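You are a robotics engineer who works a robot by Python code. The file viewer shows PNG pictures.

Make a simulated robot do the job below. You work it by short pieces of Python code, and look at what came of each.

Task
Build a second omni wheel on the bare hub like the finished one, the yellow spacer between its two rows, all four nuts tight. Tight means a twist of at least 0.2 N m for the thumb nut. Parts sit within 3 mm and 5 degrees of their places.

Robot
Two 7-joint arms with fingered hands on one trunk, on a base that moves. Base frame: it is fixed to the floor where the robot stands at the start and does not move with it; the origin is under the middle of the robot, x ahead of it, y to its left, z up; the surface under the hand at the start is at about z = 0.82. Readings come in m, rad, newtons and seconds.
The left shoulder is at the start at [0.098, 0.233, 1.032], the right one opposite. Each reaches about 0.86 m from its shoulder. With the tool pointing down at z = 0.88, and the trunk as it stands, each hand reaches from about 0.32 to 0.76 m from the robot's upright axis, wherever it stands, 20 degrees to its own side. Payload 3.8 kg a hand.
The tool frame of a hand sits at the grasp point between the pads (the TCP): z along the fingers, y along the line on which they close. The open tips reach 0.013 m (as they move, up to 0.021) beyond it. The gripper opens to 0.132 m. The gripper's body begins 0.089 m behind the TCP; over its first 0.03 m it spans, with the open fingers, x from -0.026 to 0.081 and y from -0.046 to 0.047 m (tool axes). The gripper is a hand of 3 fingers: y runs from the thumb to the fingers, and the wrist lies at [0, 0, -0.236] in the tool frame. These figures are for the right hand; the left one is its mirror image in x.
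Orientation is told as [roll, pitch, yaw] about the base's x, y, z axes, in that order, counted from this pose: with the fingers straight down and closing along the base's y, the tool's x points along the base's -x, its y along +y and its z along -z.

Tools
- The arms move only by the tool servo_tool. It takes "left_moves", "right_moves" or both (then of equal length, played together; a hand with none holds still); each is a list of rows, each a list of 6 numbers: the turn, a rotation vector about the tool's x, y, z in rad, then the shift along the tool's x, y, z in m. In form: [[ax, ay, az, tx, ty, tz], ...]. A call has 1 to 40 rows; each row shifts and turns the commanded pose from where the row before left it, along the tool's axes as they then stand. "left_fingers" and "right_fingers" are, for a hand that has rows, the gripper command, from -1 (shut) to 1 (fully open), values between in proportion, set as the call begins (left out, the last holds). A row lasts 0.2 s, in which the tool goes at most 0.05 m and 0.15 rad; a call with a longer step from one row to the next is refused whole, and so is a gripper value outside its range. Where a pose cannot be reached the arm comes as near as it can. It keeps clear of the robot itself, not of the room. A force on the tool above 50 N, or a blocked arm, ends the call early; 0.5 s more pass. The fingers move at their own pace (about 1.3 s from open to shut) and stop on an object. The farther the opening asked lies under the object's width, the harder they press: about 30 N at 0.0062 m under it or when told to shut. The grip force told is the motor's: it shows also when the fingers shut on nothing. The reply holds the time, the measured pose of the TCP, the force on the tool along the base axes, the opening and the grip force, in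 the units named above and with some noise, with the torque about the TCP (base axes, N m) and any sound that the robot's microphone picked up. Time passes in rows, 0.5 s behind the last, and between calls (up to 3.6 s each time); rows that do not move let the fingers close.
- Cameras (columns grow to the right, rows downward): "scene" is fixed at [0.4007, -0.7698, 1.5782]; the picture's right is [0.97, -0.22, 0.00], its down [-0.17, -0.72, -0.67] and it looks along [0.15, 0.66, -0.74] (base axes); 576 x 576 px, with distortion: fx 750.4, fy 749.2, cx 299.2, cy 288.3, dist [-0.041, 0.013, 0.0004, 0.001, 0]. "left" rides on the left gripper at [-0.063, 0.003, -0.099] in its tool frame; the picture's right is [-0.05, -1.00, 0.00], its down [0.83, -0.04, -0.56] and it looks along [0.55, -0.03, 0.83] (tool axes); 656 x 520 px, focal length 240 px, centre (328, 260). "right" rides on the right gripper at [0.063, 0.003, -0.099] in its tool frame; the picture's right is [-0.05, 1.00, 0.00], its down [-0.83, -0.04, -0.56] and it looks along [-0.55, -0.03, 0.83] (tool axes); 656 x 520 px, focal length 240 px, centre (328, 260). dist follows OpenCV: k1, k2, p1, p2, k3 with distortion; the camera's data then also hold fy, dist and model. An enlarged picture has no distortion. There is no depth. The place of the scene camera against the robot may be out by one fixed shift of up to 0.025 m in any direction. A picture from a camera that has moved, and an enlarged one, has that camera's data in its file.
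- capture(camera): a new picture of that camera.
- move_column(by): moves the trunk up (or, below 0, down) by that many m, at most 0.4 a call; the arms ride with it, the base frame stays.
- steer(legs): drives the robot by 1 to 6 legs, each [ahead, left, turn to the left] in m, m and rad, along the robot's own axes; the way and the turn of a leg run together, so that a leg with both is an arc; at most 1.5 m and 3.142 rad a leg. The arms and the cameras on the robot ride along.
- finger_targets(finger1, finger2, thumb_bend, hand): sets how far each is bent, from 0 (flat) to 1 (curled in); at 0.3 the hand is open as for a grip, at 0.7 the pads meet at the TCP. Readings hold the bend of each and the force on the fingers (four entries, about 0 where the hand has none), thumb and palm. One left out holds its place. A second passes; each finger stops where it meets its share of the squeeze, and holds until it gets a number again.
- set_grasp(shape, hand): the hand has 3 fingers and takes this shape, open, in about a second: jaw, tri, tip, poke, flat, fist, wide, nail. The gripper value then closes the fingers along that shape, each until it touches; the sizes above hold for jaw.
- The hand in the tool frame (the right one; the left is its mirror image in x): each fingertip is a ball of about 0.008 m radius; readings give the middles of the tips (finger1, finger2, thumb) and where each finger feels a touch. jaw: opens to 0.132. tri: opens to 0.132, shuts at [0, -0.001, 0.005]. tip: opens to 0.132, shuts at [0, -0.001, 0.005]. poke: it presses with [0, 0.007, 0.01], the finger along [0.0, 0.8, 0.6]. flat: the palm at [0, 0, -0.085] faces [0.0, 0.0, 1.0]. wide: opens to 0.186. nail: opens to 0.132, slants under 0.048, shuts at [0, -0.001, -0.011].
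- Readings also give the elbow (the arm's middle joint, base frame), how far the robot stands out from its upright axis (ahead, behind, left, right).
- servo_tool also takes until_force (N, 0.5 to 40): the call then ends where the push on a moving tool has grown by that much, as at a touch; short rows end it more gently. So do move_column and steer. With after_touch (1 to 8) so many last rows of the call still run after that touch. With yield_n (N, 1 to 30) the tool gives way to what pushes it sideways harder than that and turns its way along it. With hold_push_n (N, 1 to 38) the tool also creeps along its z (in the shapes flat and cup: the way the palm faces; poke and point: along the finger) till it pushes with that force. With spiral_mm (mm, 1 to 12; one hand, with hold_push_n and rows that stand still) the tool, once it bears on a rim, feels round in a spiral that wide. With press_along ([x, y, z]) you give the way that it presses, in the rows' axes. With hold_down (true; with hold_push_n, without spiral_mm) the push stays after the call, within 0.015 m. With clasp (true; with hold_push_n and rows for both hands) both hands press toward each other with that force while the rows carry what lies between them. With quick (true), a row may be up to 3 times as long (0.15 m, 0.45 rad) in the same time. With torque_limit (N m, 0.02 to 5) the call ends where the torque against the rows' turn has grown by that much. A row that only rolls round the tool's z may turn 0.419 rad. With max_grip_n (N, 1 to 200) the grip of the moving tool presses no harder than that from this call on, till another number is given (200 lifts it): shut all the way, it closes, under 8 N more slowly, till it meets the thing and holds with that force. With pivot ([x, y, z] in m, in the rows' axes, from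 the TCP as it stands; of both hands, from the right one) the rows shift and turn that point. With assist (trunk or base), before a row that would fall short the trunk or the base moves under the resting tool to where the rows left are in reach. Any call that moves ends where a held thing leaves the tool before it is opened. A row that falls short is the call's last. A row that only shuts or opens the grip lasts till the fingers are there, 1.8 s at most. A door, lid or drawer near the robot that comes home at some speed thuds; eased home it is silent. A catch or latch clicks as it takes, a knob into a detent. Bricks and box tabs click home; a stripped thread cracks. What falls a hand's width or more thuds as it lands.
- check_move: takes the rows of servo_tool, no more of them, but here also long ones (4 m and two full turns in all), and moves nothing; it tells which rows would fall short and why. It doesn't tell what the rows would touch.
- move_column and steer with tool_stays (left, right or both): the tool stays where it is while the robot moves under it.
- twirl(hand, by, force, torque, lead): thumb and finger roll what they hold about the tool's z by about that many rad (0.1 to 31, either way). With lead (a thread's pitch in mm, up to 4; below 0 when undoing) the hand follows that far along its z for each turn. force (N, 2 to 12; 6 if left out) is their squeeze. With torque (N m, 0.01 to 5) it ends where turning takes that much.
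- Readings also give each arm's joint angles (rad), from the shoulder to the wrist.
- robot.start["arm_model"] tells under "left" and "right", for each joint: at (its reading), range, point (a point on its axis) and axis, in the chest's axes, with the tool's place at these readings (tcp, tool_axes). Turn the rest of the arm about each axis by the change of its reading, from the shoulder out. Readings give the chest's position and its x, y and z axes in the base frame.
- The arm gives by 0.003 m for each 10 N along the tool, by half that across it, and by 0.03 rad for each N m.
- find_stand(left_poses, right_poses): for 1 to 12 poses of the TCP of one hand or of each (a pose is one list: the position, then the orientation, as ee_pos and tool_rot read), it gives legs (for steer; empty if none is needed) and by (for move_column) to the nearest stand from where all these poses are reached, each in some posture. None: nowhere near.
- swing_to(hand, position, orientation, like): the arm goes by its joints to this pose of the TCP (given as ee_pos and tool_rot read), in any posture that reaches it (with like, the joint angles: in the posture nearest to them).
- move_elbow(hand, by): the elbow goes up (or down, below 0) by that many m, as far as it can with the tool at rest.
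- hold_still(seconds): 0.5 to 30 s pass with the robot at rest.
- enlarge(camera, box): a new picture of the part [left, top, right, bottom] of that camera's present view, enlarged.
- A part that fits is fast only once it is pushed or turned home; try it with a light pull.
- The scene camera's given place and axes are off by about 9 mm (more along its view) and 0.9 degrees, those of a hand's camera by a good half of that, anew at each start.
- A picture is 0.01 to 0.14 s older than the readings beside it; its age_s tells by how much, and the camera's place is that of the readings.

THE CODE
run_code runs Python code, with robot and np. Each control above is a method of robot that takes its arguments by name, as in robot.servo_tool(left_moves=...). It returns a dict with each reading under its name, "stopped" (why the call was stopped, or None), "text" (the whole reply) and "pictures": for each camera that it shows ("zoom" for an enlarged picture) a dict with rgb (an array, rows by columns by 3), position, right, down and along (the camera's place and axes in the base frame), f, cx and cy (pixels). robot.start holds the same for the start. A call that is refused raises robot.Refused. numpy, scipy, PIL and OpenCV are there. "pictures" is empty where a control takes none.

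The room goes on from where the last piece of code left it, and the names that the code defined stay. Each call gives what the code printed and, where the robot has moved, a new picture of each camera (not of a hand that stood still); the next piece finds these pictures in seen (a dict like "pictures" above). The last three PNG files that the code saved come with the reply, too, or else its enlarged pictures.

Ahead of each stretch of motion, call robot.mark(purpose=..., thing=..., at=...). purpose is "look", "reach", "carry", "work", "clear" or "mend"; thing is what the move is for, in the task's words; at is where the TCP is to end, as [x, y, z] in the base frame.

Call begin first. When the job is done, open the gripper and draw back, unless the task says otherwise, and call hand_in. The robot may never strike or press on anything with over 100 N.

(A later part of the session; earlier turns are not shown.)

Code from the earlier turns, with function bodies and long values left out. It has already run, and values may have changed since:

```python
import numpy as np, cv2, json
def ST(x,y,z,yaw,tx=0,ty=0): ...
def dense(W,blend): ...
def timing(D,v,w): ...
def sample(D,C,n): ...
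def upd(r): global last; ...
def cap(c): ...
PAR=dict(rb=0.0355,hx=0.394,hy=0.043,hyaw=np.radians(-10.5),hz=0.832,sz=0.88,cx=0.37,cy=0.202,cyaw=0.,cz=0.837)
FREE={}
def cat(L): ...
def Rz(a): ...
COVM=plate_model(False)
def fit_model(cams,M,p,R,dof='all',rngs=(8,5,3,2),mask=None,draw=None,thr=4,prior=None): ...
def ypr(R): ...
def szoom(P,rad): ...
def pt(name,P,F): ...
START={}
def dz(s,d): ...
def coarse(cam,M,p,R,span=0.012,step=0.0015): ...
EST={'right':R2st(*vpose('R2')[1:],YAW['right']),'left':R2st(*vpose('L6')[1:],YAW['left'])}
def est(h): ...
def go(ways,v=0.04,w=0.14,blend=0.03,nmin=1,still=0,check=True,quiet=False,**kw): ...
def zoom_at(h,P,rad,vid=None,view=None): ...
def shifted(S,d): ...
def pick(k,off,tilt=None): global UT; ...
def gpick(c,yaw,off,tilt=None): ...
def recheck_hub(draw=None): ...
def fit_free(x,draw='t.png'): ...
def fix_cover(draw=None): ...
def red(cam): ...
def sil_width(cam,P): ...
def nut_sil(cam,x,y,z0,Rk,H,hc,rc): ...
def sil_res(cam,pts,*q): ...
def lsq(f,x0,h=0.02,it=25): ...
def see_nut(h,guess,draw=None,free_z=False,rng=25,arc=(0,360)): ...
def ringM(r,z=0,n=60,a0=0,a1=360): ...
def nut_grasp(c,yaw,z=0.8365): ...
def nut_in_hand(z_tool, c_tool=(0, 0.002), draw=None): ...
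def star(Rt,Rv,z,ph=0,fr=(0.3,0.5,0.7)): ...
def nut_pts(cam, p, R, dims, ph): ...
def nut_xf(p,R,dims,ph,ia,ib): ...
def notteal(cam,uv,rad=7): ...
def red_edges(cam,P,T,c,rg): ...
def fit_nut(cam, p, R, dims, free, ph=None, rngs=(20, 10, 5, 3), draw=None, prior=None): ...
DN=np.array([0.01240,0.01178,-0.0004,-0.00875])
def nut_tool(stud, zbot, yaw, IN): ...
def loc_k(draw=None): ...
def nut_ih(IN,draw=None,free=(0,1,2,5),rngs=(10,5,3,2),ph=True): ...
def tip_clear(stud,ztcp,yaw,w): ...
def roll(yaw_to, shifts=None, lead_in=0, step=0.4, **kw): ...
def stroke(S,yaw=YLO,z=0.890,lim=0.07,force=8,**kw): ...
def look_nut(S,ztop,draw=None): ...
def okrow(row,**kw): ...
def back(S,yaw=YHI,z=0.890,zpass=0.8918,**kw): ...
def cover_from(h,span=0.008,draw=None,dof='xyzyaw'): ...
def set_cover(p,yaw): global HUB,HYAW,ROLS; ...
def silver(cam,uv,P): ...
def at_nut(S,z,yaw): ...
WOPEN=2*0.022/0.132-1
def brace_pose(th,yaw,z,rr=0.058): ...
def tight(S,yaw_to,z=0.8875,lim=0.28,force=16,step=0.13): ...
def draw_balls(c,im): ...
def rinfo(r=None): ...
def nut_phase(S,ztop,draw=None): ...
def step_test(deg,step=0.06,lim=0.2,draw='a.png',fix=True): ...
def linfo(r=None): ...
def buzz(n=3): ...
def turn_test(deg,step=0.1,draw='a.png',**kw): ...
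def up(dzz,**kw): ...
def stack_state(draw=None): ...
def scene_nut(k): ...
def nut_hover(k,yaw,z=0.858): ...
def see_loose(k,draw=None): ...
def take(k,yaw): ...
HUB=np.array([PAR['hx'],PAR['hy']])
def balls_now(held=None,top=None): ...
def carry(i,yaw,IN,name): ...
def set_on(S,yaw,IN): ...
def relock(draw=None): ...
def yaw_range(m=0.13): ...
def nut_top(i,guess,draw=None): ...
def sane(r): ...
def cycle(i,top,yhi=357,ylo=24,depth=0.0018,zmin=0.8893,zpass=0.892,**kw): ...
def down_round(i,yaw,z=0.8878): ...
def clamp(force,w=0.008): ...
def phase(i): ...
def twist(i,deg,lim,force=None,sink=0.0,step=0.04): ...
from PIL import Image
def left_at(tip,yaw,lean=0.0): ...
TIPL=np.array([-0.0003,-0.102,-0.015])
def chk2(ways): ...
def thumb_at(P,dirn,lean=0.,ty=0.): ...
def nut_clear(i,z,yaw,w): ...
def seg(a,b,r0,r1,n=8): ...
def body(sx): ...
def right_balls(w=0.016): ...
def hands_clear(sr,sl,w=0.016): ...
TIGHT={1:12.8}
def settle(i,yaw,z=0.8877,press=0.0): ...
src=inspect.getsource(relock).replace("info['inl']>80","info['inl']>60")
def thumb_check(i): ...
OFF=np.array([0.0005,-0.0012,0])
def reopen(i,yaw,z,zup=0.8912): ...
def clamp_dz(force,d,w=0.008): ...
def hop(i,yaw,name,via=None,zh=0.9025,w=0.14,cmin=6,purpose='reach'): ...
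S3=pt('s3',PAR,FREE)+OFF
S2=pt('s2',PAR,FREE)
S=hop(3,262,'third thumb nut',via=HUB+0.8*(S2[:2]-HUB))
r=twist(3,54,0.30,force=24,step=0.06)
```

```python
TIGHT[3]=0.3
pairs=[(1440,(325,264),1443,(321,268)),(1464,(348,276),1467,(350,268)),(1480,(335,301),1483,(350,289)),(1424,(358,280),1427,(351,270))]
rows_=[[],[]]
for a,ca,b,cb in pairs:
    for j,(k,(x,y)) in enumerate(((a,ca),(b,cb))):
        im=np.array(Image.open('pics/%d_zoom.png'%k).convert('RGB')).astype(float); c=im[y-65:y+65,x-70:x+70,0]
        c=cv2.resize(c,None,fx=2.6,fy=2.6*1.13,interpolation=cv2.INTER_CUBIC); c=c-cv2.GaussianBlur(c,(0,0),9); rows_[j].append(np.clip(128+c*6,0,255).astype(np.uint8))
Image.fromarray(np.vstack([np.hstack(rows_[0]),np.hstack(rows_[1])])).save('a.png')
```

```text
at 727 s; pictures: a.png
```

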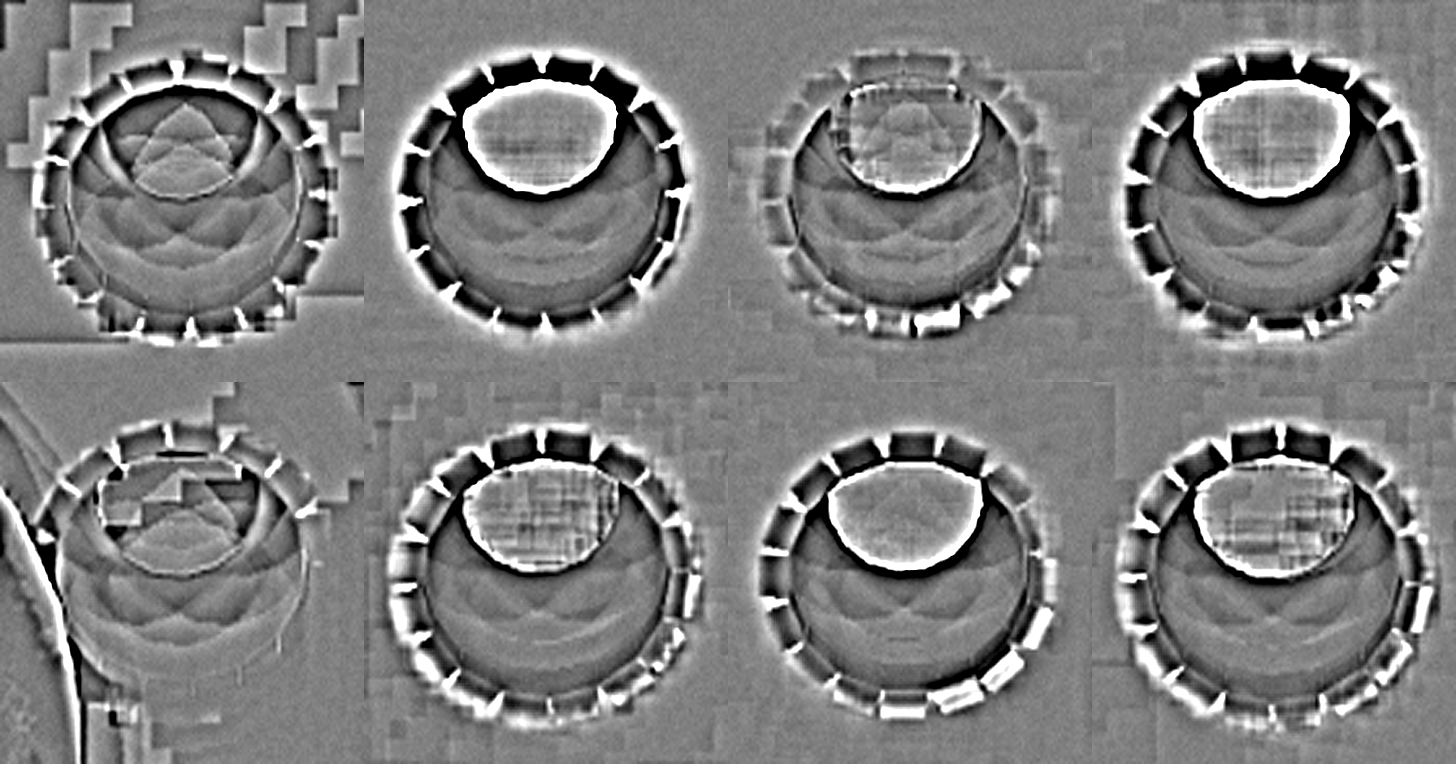

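```python
S=pt('s4',PAR,FREE)+OFF
print([(y,round(float(tip_clear(S,0.8885,y,0.015)),1),round(float(min(tip_clear(S,0.8885,y,0.021),nut_clear(4,0.8885,y,0.021))),1)) for y in range(280,200,-5)])
s=EST['right'].copy(); t=at_nut(S,0.9025,250)
a=s.copy(); a[2]=0.9045; b=s+0.85*(t-s); b[2]=0.9055
l0=EST['left'].copy(); la=dz(l0,0.018); la[1]+=0.004; lm=l0.copy(); lm[:3]+=[0.02,0.07,0.05]; lf=ST(0.48,0.30,0.98,-10,0,0)
ways={'right':[a,b,t],'left':[la,lm,lf]}
for h in ways: START[h]=EST[h].copy()
SS={}
for h in ways:
    D=dense([EST[h]]+ways[h],0.006); SS[h]=sample(D,timing(D,0.02,0.14),14)
c=[round(hands_clear(x,y,0.024)) for x,y in zip(SS['right'],SS['left'])]; print(c); print(chk2(ways)); assert min(c)>10
robot.mark(purpose='reach',thing='second thumb nut',at=[float(S[0]),float(S[1]),0.888])
upd(robot.servo_tool(right_moves=[[0.]*6],right_fingers=WOPEN)); rinfo()
r=go(ways,v=0.02,w=0.14,blend=0.006); rinfo()
relock(); r=settle(4,250,z=0.8885); print(TIGHT)
```

```text
[(280, 2.5, 1.2), (275, 3.3, 0.5), (270, 4.2, 0.1), (265, 5.2, 0.3), (260, 6.3, 0.8), (255, 7.5, 1.8), (250, 7.8, 2.8), (245, 8.0, 3.8), (240, 8.5, 3.7), (235, 8.2, 2.7), (230, 7.1, 1.6), (225, 6.1, 0.7), (220, 5.2, 0.2), (215, 4.4, 0.2), (210, 3.8, 0.5), (205, 3.3, 1.3)]
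[26, 29, 42, 50, 52, 53, 49, 47, 46, 48, 53, 58, 63, 64]
every row is in reach
z 0.8871 F [0.2, 1.1, -0.8] T [0.01, 0.0, 0.0] w 0.0203 grip 0.2 ff [0.8, 0.1, 0.1, 0.0, 0.3, 0.0] tips [[0.0121, 0.0142, 0.0048], [-0.0119, 0.0194, 0.0066], [0.0009, -0.0193, 0.0027]] right_touch: [[0.006, 0.0097, 0.0047], -, [0.0006, -0.011, 0.0037]] L [-0.4, -0.3, 1.1]
right pos [0.385  0.0634 0.9023] yaw/tx/ty [249.88   0.23   0.23] F [0.2, 0.0, 0.1] T [-0.04, -0.01, 0.03] w 0.0218 grip 0.1 stop None
left pos [0.478  0.3006 0.9797] yaw/tx/ty [-9.68  0.34 -0.  ] F [0.6, 1.0, 0.5] T [-0.04, 0.03, -0.01] w 0.1851 grip 0.0 stop None
z 0.9023 F [0.2, 0.0, 0.1] T [-0.04, -0.01, 0.03] w 0.0218 grip 0.1 ff [0.1, 0.0, 0.0, 0.1, 0.0, 0.0] tips [[0.0123, 0.0187, 0.0049], [-0.0124, 0.0189, 0.0057], [-0.0005, -0.0198, 0.0038]]  L [0.6, 1.0, 0.5]
  wheel off mm [-0.2  0.1  0.6] yaw 62.8 {'med': 0.14, 'inl': 109, 'n': 127}
  nut off mm [ 0.62 -1.  ] top 0.8859 phase to hub 4.4 in tool [ 0.4  1.4 15.9] {'med': 0.3, 'n': 113}
z 0.8884 F [0.2, -0.4, 0.0] T [0.01, 0.0, -0.04] w 0.0222 grip 0.0 ff [0.0, 0.1, 0.0, 0.0, 0.0, 0.0] tips [[0.0123, 0.0187, 0.0049], [-0.0124, 0.0189, 0.0057], [-0.0005, -0.0198, 0.0038]]  L [0.1, -0.1, 0.7]
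732.5 L z 0.9791 [0.1, -0.1, 0.7] None pad 0.0 None
  wheel off mm [ 0.1 -0.2 -0.6] yaw 62.8 {'med': 0.16, 'inl': 111, 'n': 121}
  nut off mm [ 0.62 -0.99] top 0.8858 phase to hub 4.4 in tool [-0.4  2.2  3.3] {'med': 0.29, 'n': 99}
TCP 0.8891
{1: 6.3, 2: 0.6, 3: 0.3, 4: 3.5}
at 733 s; pictures: scene, right, left, 1490_zoom.png, 1493_zoom.png, 1494_zoom.png
```

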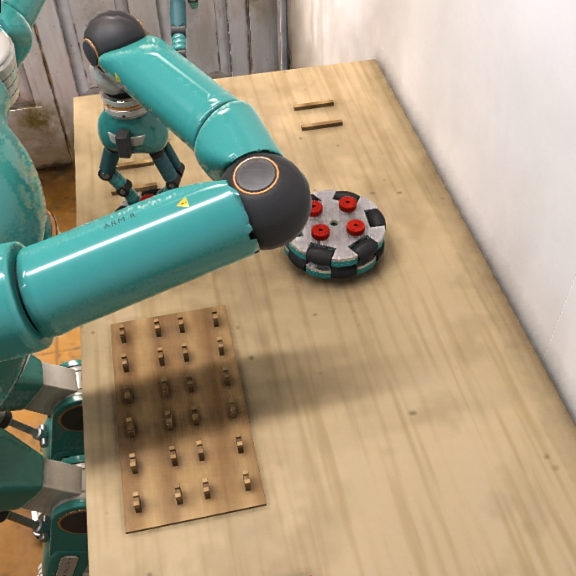

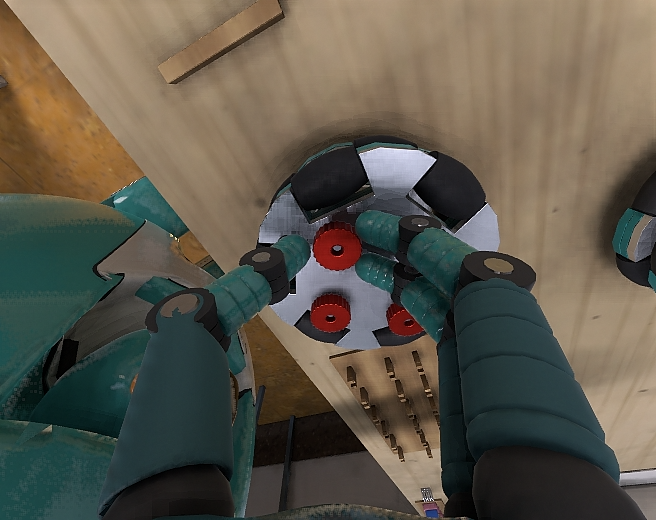

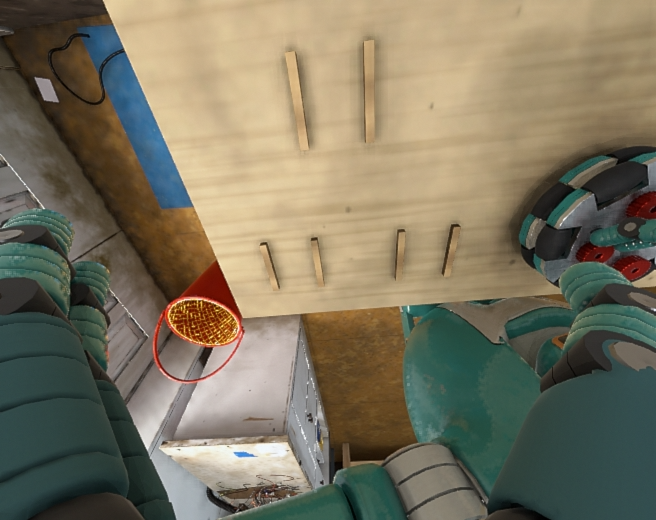

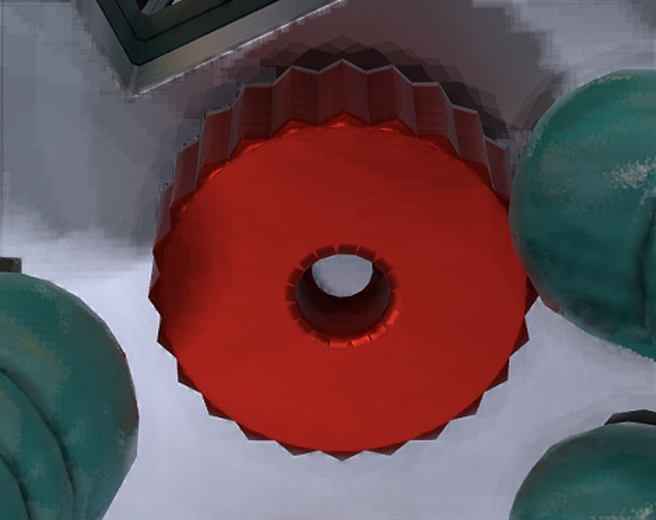

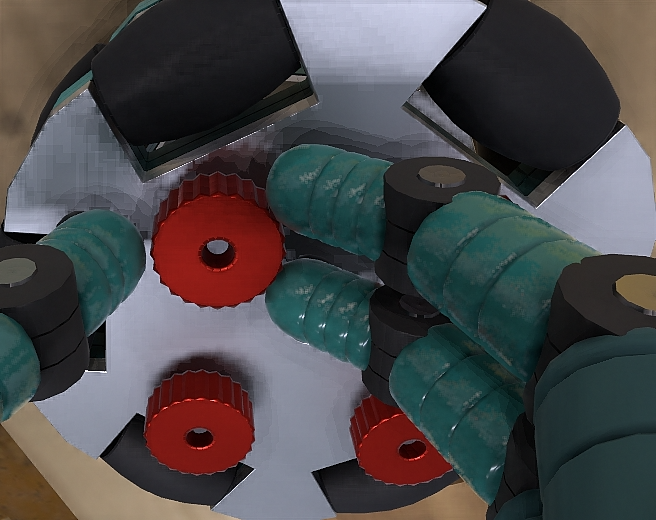

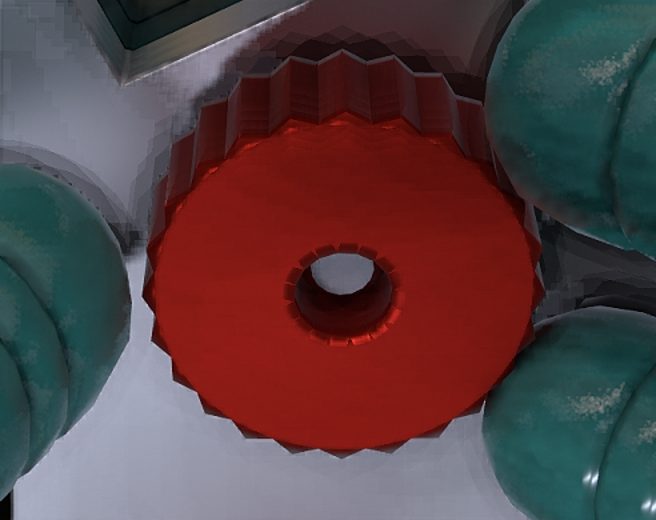

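```python
robot.mark(purpose='work',thing='second thumb nut',at=[float(S[0]),float(S[1]),0.888])
r=clamp_dz(14,0.0006); sane(r)
r=twist(4,22,0.25,force=25,step=0.06)
```

```text
z 0.8872 F [-1.4, 0.8, 0.5] T [-0.01, 0.01, -0.04] w 0.0163 grip 13.9 ff [6.1, 6.8, 0.1, 0.0, 12.9, 0.1] tips [[0.0115, 0.0167, 0.0059], [-0.0122, 0.0165, 0.0047], [-0.0003, -0.0153, 0.004]] right_touch: [[0.008, 0.0122, 0.0055], [-0.0092, 0.0118, 0.0055], [-0.0001, -0.0099, 0.0042]] L [0.0, 0.1, 0.5]
yaw 234.4 dt 2.6 F [1.3, -0.2, 0.9] T [0.0, -0.03, 0.09] w 0.0164 ff [18.9, 13.9, 0.0, 0.0, 23.1, 0.1] L [0.3, 1.0, 0.1] | stopped in row 7 (right hand): the torque grew by the amount asked; the commanded pose is now the measured one | []
z 0.8871 F [1.3, -0.2, 0.9] T [0.0, -0.03, 0.09] w 0.0164 grip 24.9 ff [18.9, 13.9, 0.0, 0.0, 23.1, 0.1] tips [[0.0125, 0.0146, 0.0049], [-0.0122, 0.0165, 0.0047], [-0.0008, -0.0149, 0.0039]] right_touch: [[0.0096, 0.0125, 0.0051], [-0.0083, 0.0128, 0.005], [0.0003, -0.0098, 0.0038]] L [0.3, 1.0, 0.1]
  wheel off mm [-2.  -0.1 -0.9] yaw 59.3 {'med': 0.74, 'inl': 56, 'n': 106}
Traceback (most recent call last):
  File "code250", line 3, in <module>
    r=twist(4,22,0.25,force=25,step=0.06)
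  File "code175", line 6, in twist
    r=roll(y0-deg,lambda u:np.array([0,0,-sink*u]),step=step,torque_limit=lim,**kw); rinfo(); relock(); p1=phase(i)
                                                                                              ~~~~~~^^
RuntimeError: bad cover fit
at 736 s; pictures: scene, right, 1497_zoom.png, 1499_zoom.png
```

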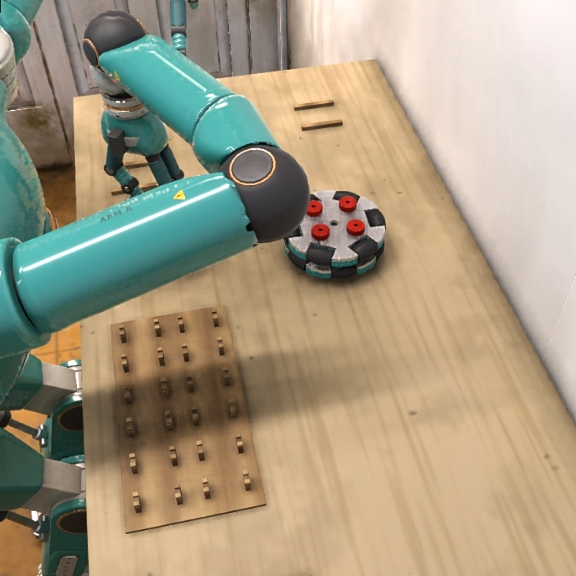

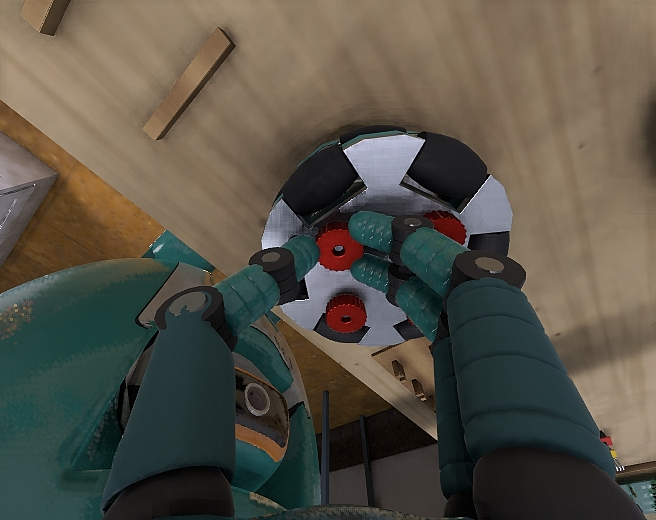

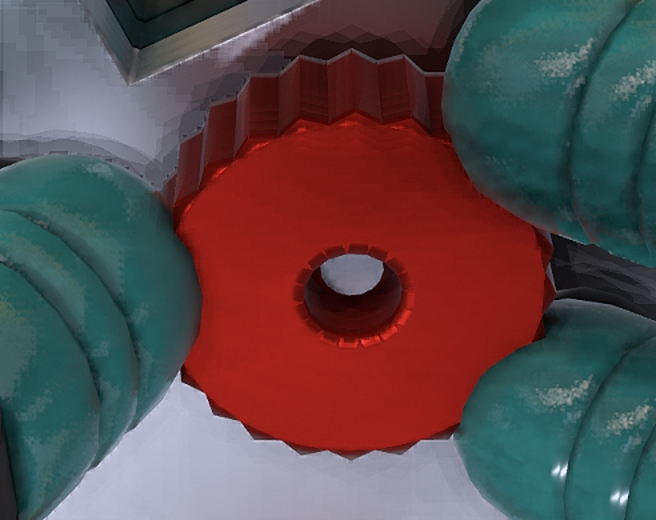

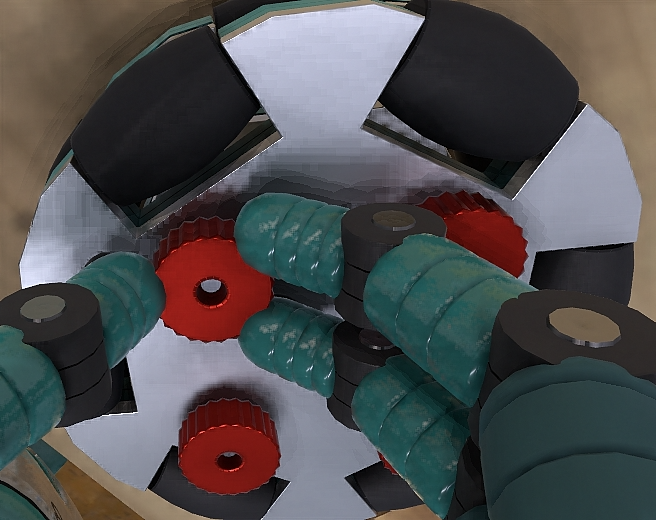

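```python
exec(src.replace("for dy in (0,-2,2)","for dy in (0,-2,2,-4,-6,-8)").replace("0.004,0.0008","0.006,0.0008"))
relock('a.png'); print('phase s4',phase(4),'before 4.4'); print(HUB,np.degrees(PAR['hyaw']),'from start mm',np.linalg.norm(HUB-[0.3874,0.0456])*1e3,'deg',np.degrees(PAR['hyaw']+0.1949))
```

```text
wheel off mm [-1.8 -1.   0.2] yaw 57.6 {'med': 0.22, 'inl': 142, 'n': 160}
phase s4 4.272846142772195 before 4.4
[0.3948 0.0319] -32.36 from start mm 15.563696900850184 deg -21.193052572900253
at 736 s; pictures: a.png
```

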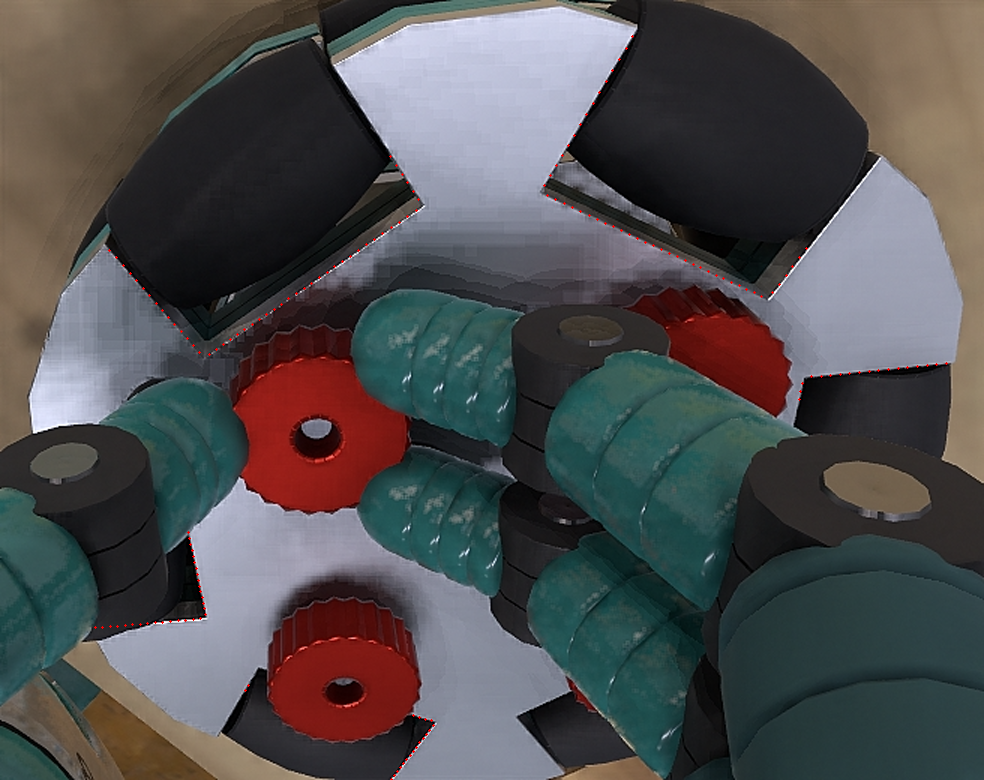

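```python
rf=ST(0.52,-0.28,0.99,250)
s=EST['right'].copy(); a=dz(s,0.03); b=a+0.3*(rf-a); b[2]=0.965
print(chk2({'right':[a,b,rf]}))
robot.mark(purpose='clear',thing='second omni wheel',at=[float(x) for x in rf[:3]])
r=upd(robot.servo_tool(right_moves=[[0.]*6,[0,0,0,0,0,-0.006],[0,0,0,0,0,-0.011],[0,0,0,0,0,-0.013]],right_fingers=2*0.024/0.132-1)); EST['right'][2]+=0.03; rinfo()
r=go({'right':[b,rf]},v=0.035,w=0.12,blend=0.03,right_fingers=1); rinfo()
k0=pt('k0',PAR,FREE)
cam=szoom([k0[0],k0[1],0.855],0.08); c2=szoom([0.628,-0.03,0.855],0.08); Image.fromarray(np.hstack([cam['rgb'],c2['rgb']])).save('a.png')
cam=zoom_at('left',[k0[0],k0[1],0.855],0.08); Image.fromarray(cam['rgb']).save('b.png')
Image.fromarray(np.hstack([robot.start['pictures']['scene']['rgb'],cap('scene')['rgb']])).save('c.png')
```

```text
every row is in reach
z 0.9184 F [-0.6, 0.4, 0.1] T [0.01, -0.02, 0.01] w 0.0237 grip 0.1 ff [0.0, 0.1, 0.0, 0.1, 0.0, 0.0] tips [[0.0113, 0.0206, 0.0052], [-0.0115, 0.0189, 0.0052], [-0.0008, -0.0215, 0.0039]]  L [0.3, -0.1, 0.7]
right pos [ 0.5161 -0.2825  0.9872] yaw/tx/ty [249.42   0.4    0.  ] F [0.2, -0.5, 0.2] T [-0.03, 0.04, 0.02] w 0.1314 grip 0.1 stop None
z 0.9872 F [0.2, -0.5, 0.2] T [-0.03, 0.04, 0.02] w 0.1314 grip 0.1 ff [0.0, 0.0, 0.0, 0.0, 0.0, 0.1] tips [[0.0116, 0.0745, 0.0045], [-0.0121, 0.0739, 0.0053], [-0.0001, -0.0761, 0.0045]]  L [-0.3, 0.2, 0.4]
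at 741 s; pictures: scene, right, a.png, b.png, c.png
```

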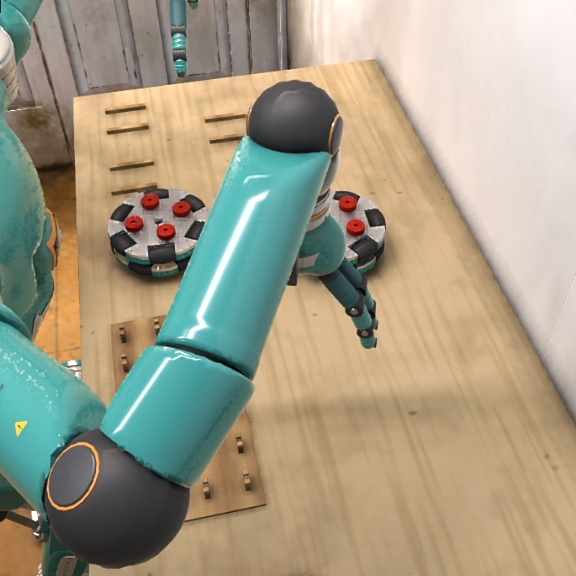

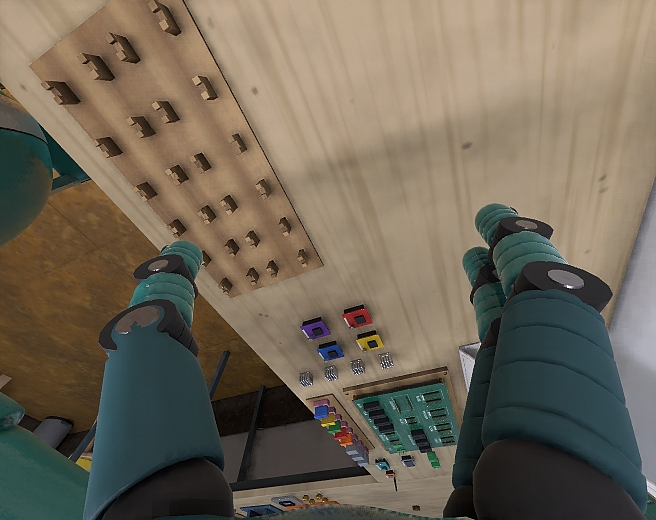

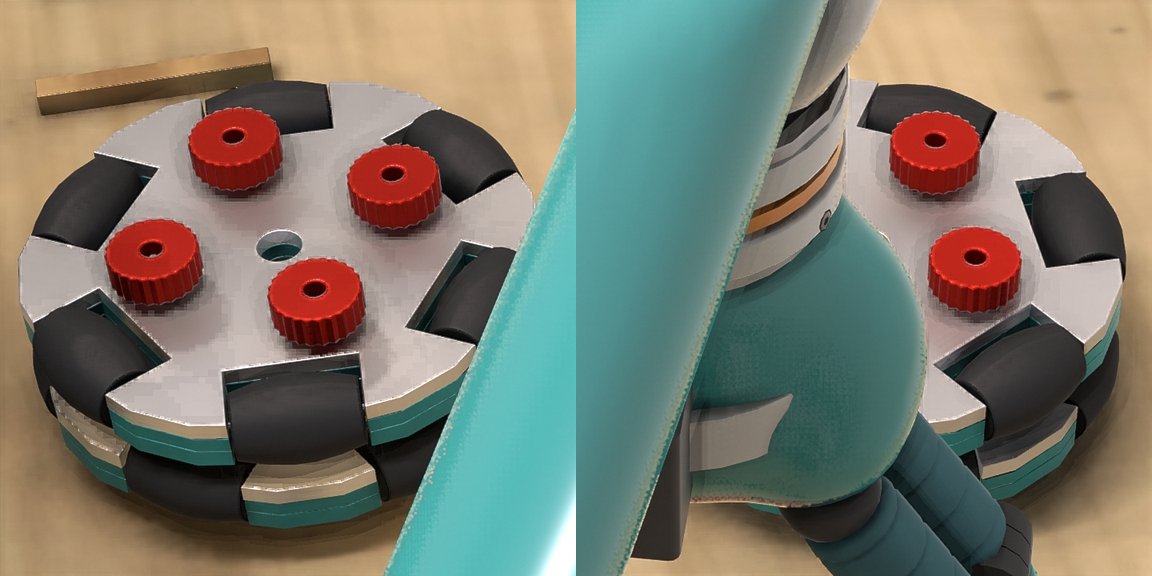

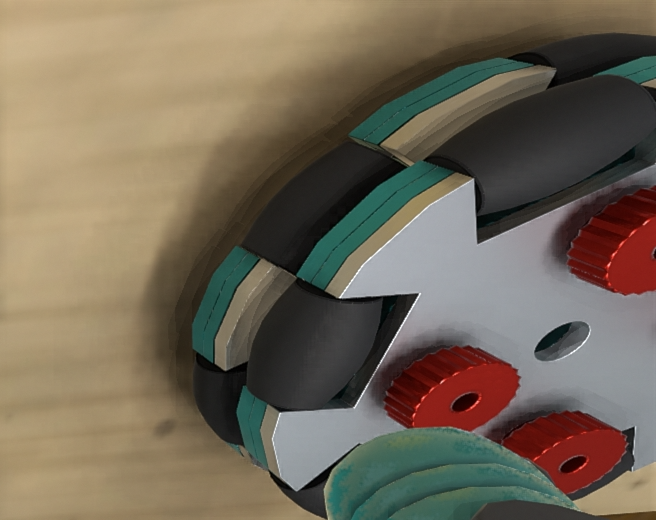

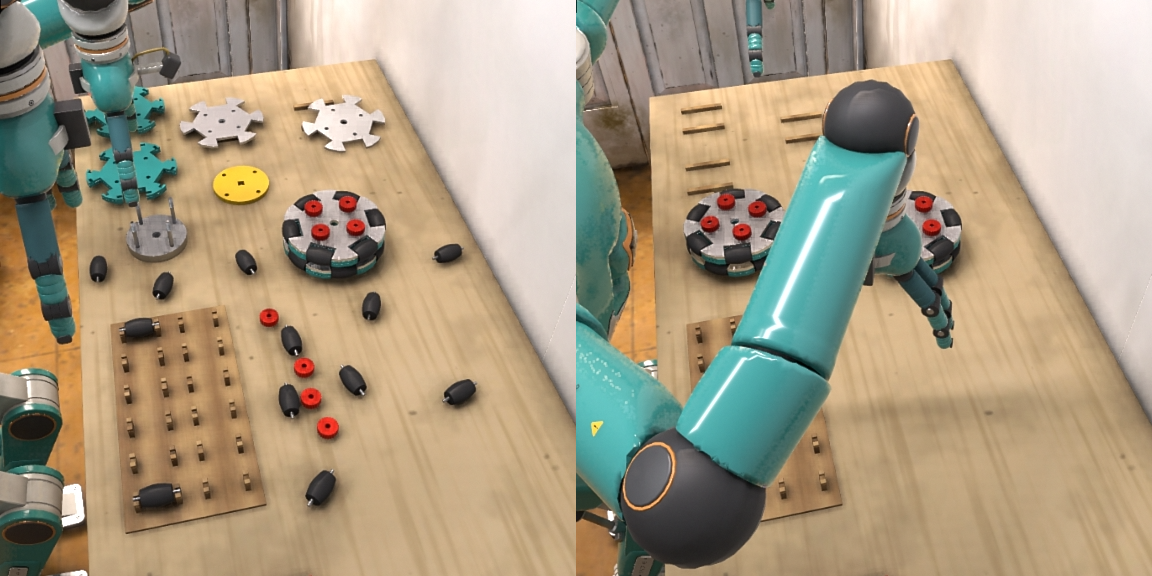

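```python
g=pt('k0',PAR,FREE); cam=szoom(g,0.08); Rg=Rz(PAR['kyaw'])
p,R,info=fit_model(cam,COVM,coarse(cam,COVM,g,Rg,0.004,0.0008),Rg,dof='xyzyaw',rngs=(10,7,5,3,2),draw='a.png'); print('cover',p,'yaw',ypr(R)[2],info)
for i in (1,2,3,4):
    Q=pt('s%d'%i,PAR,FREE)+OFF; Q[2]=0.8855; c=szoom(Q,0.02)
    (pn,_,_,_),inf=fit_nut(c,Q,np.eye(3),DN,[0,1,5],rngs=(14,6,3,2)); print(i,((pn-Q)*1e3).round(1),inf)
```

```text
cover [0.3943 0.0331 0.8698] yaw 57.47 {'med': 0.27, 'inl': 334, 'n': 410}
1 [-0.7 -0.8  0. ] {'med': 0.18, 'n': 114}
2 [-0.9 -0.8  0. ] {'med': 0.21, 'n': 106}
3 [-0.8 -0.7  0. ] {'med': 0.25, 'n': 113}
4 [-0.7 -0.8  0. ] {'med': 0.27, 'n': 114}
at 741 s; pictures: a.png
```

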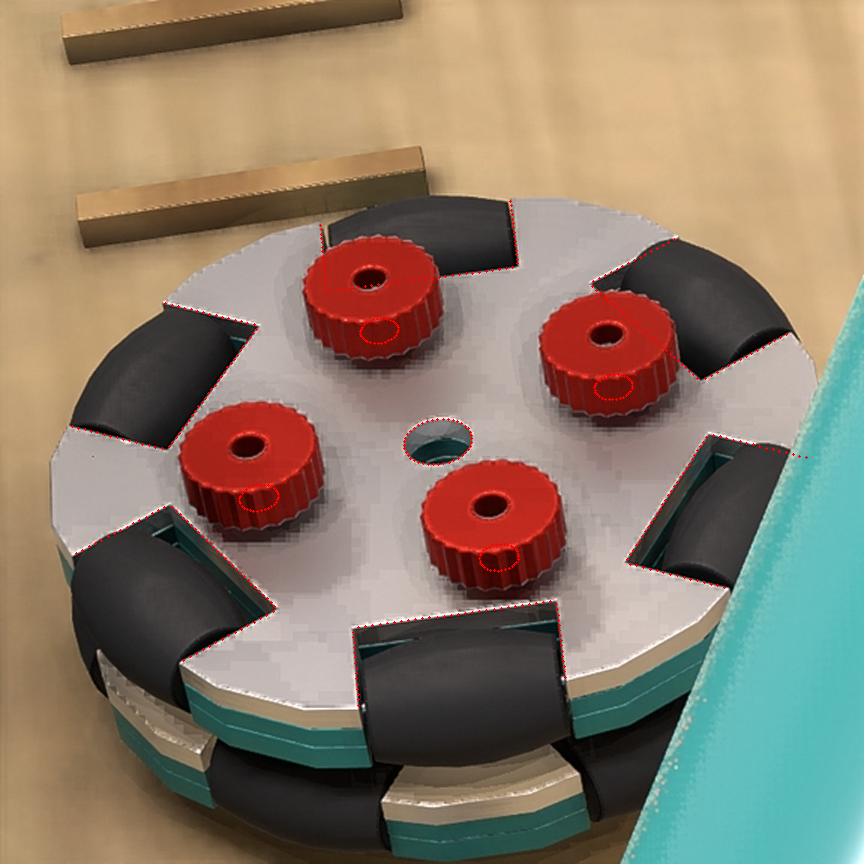

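Request:
hand_in()

```text
Handed in.
```

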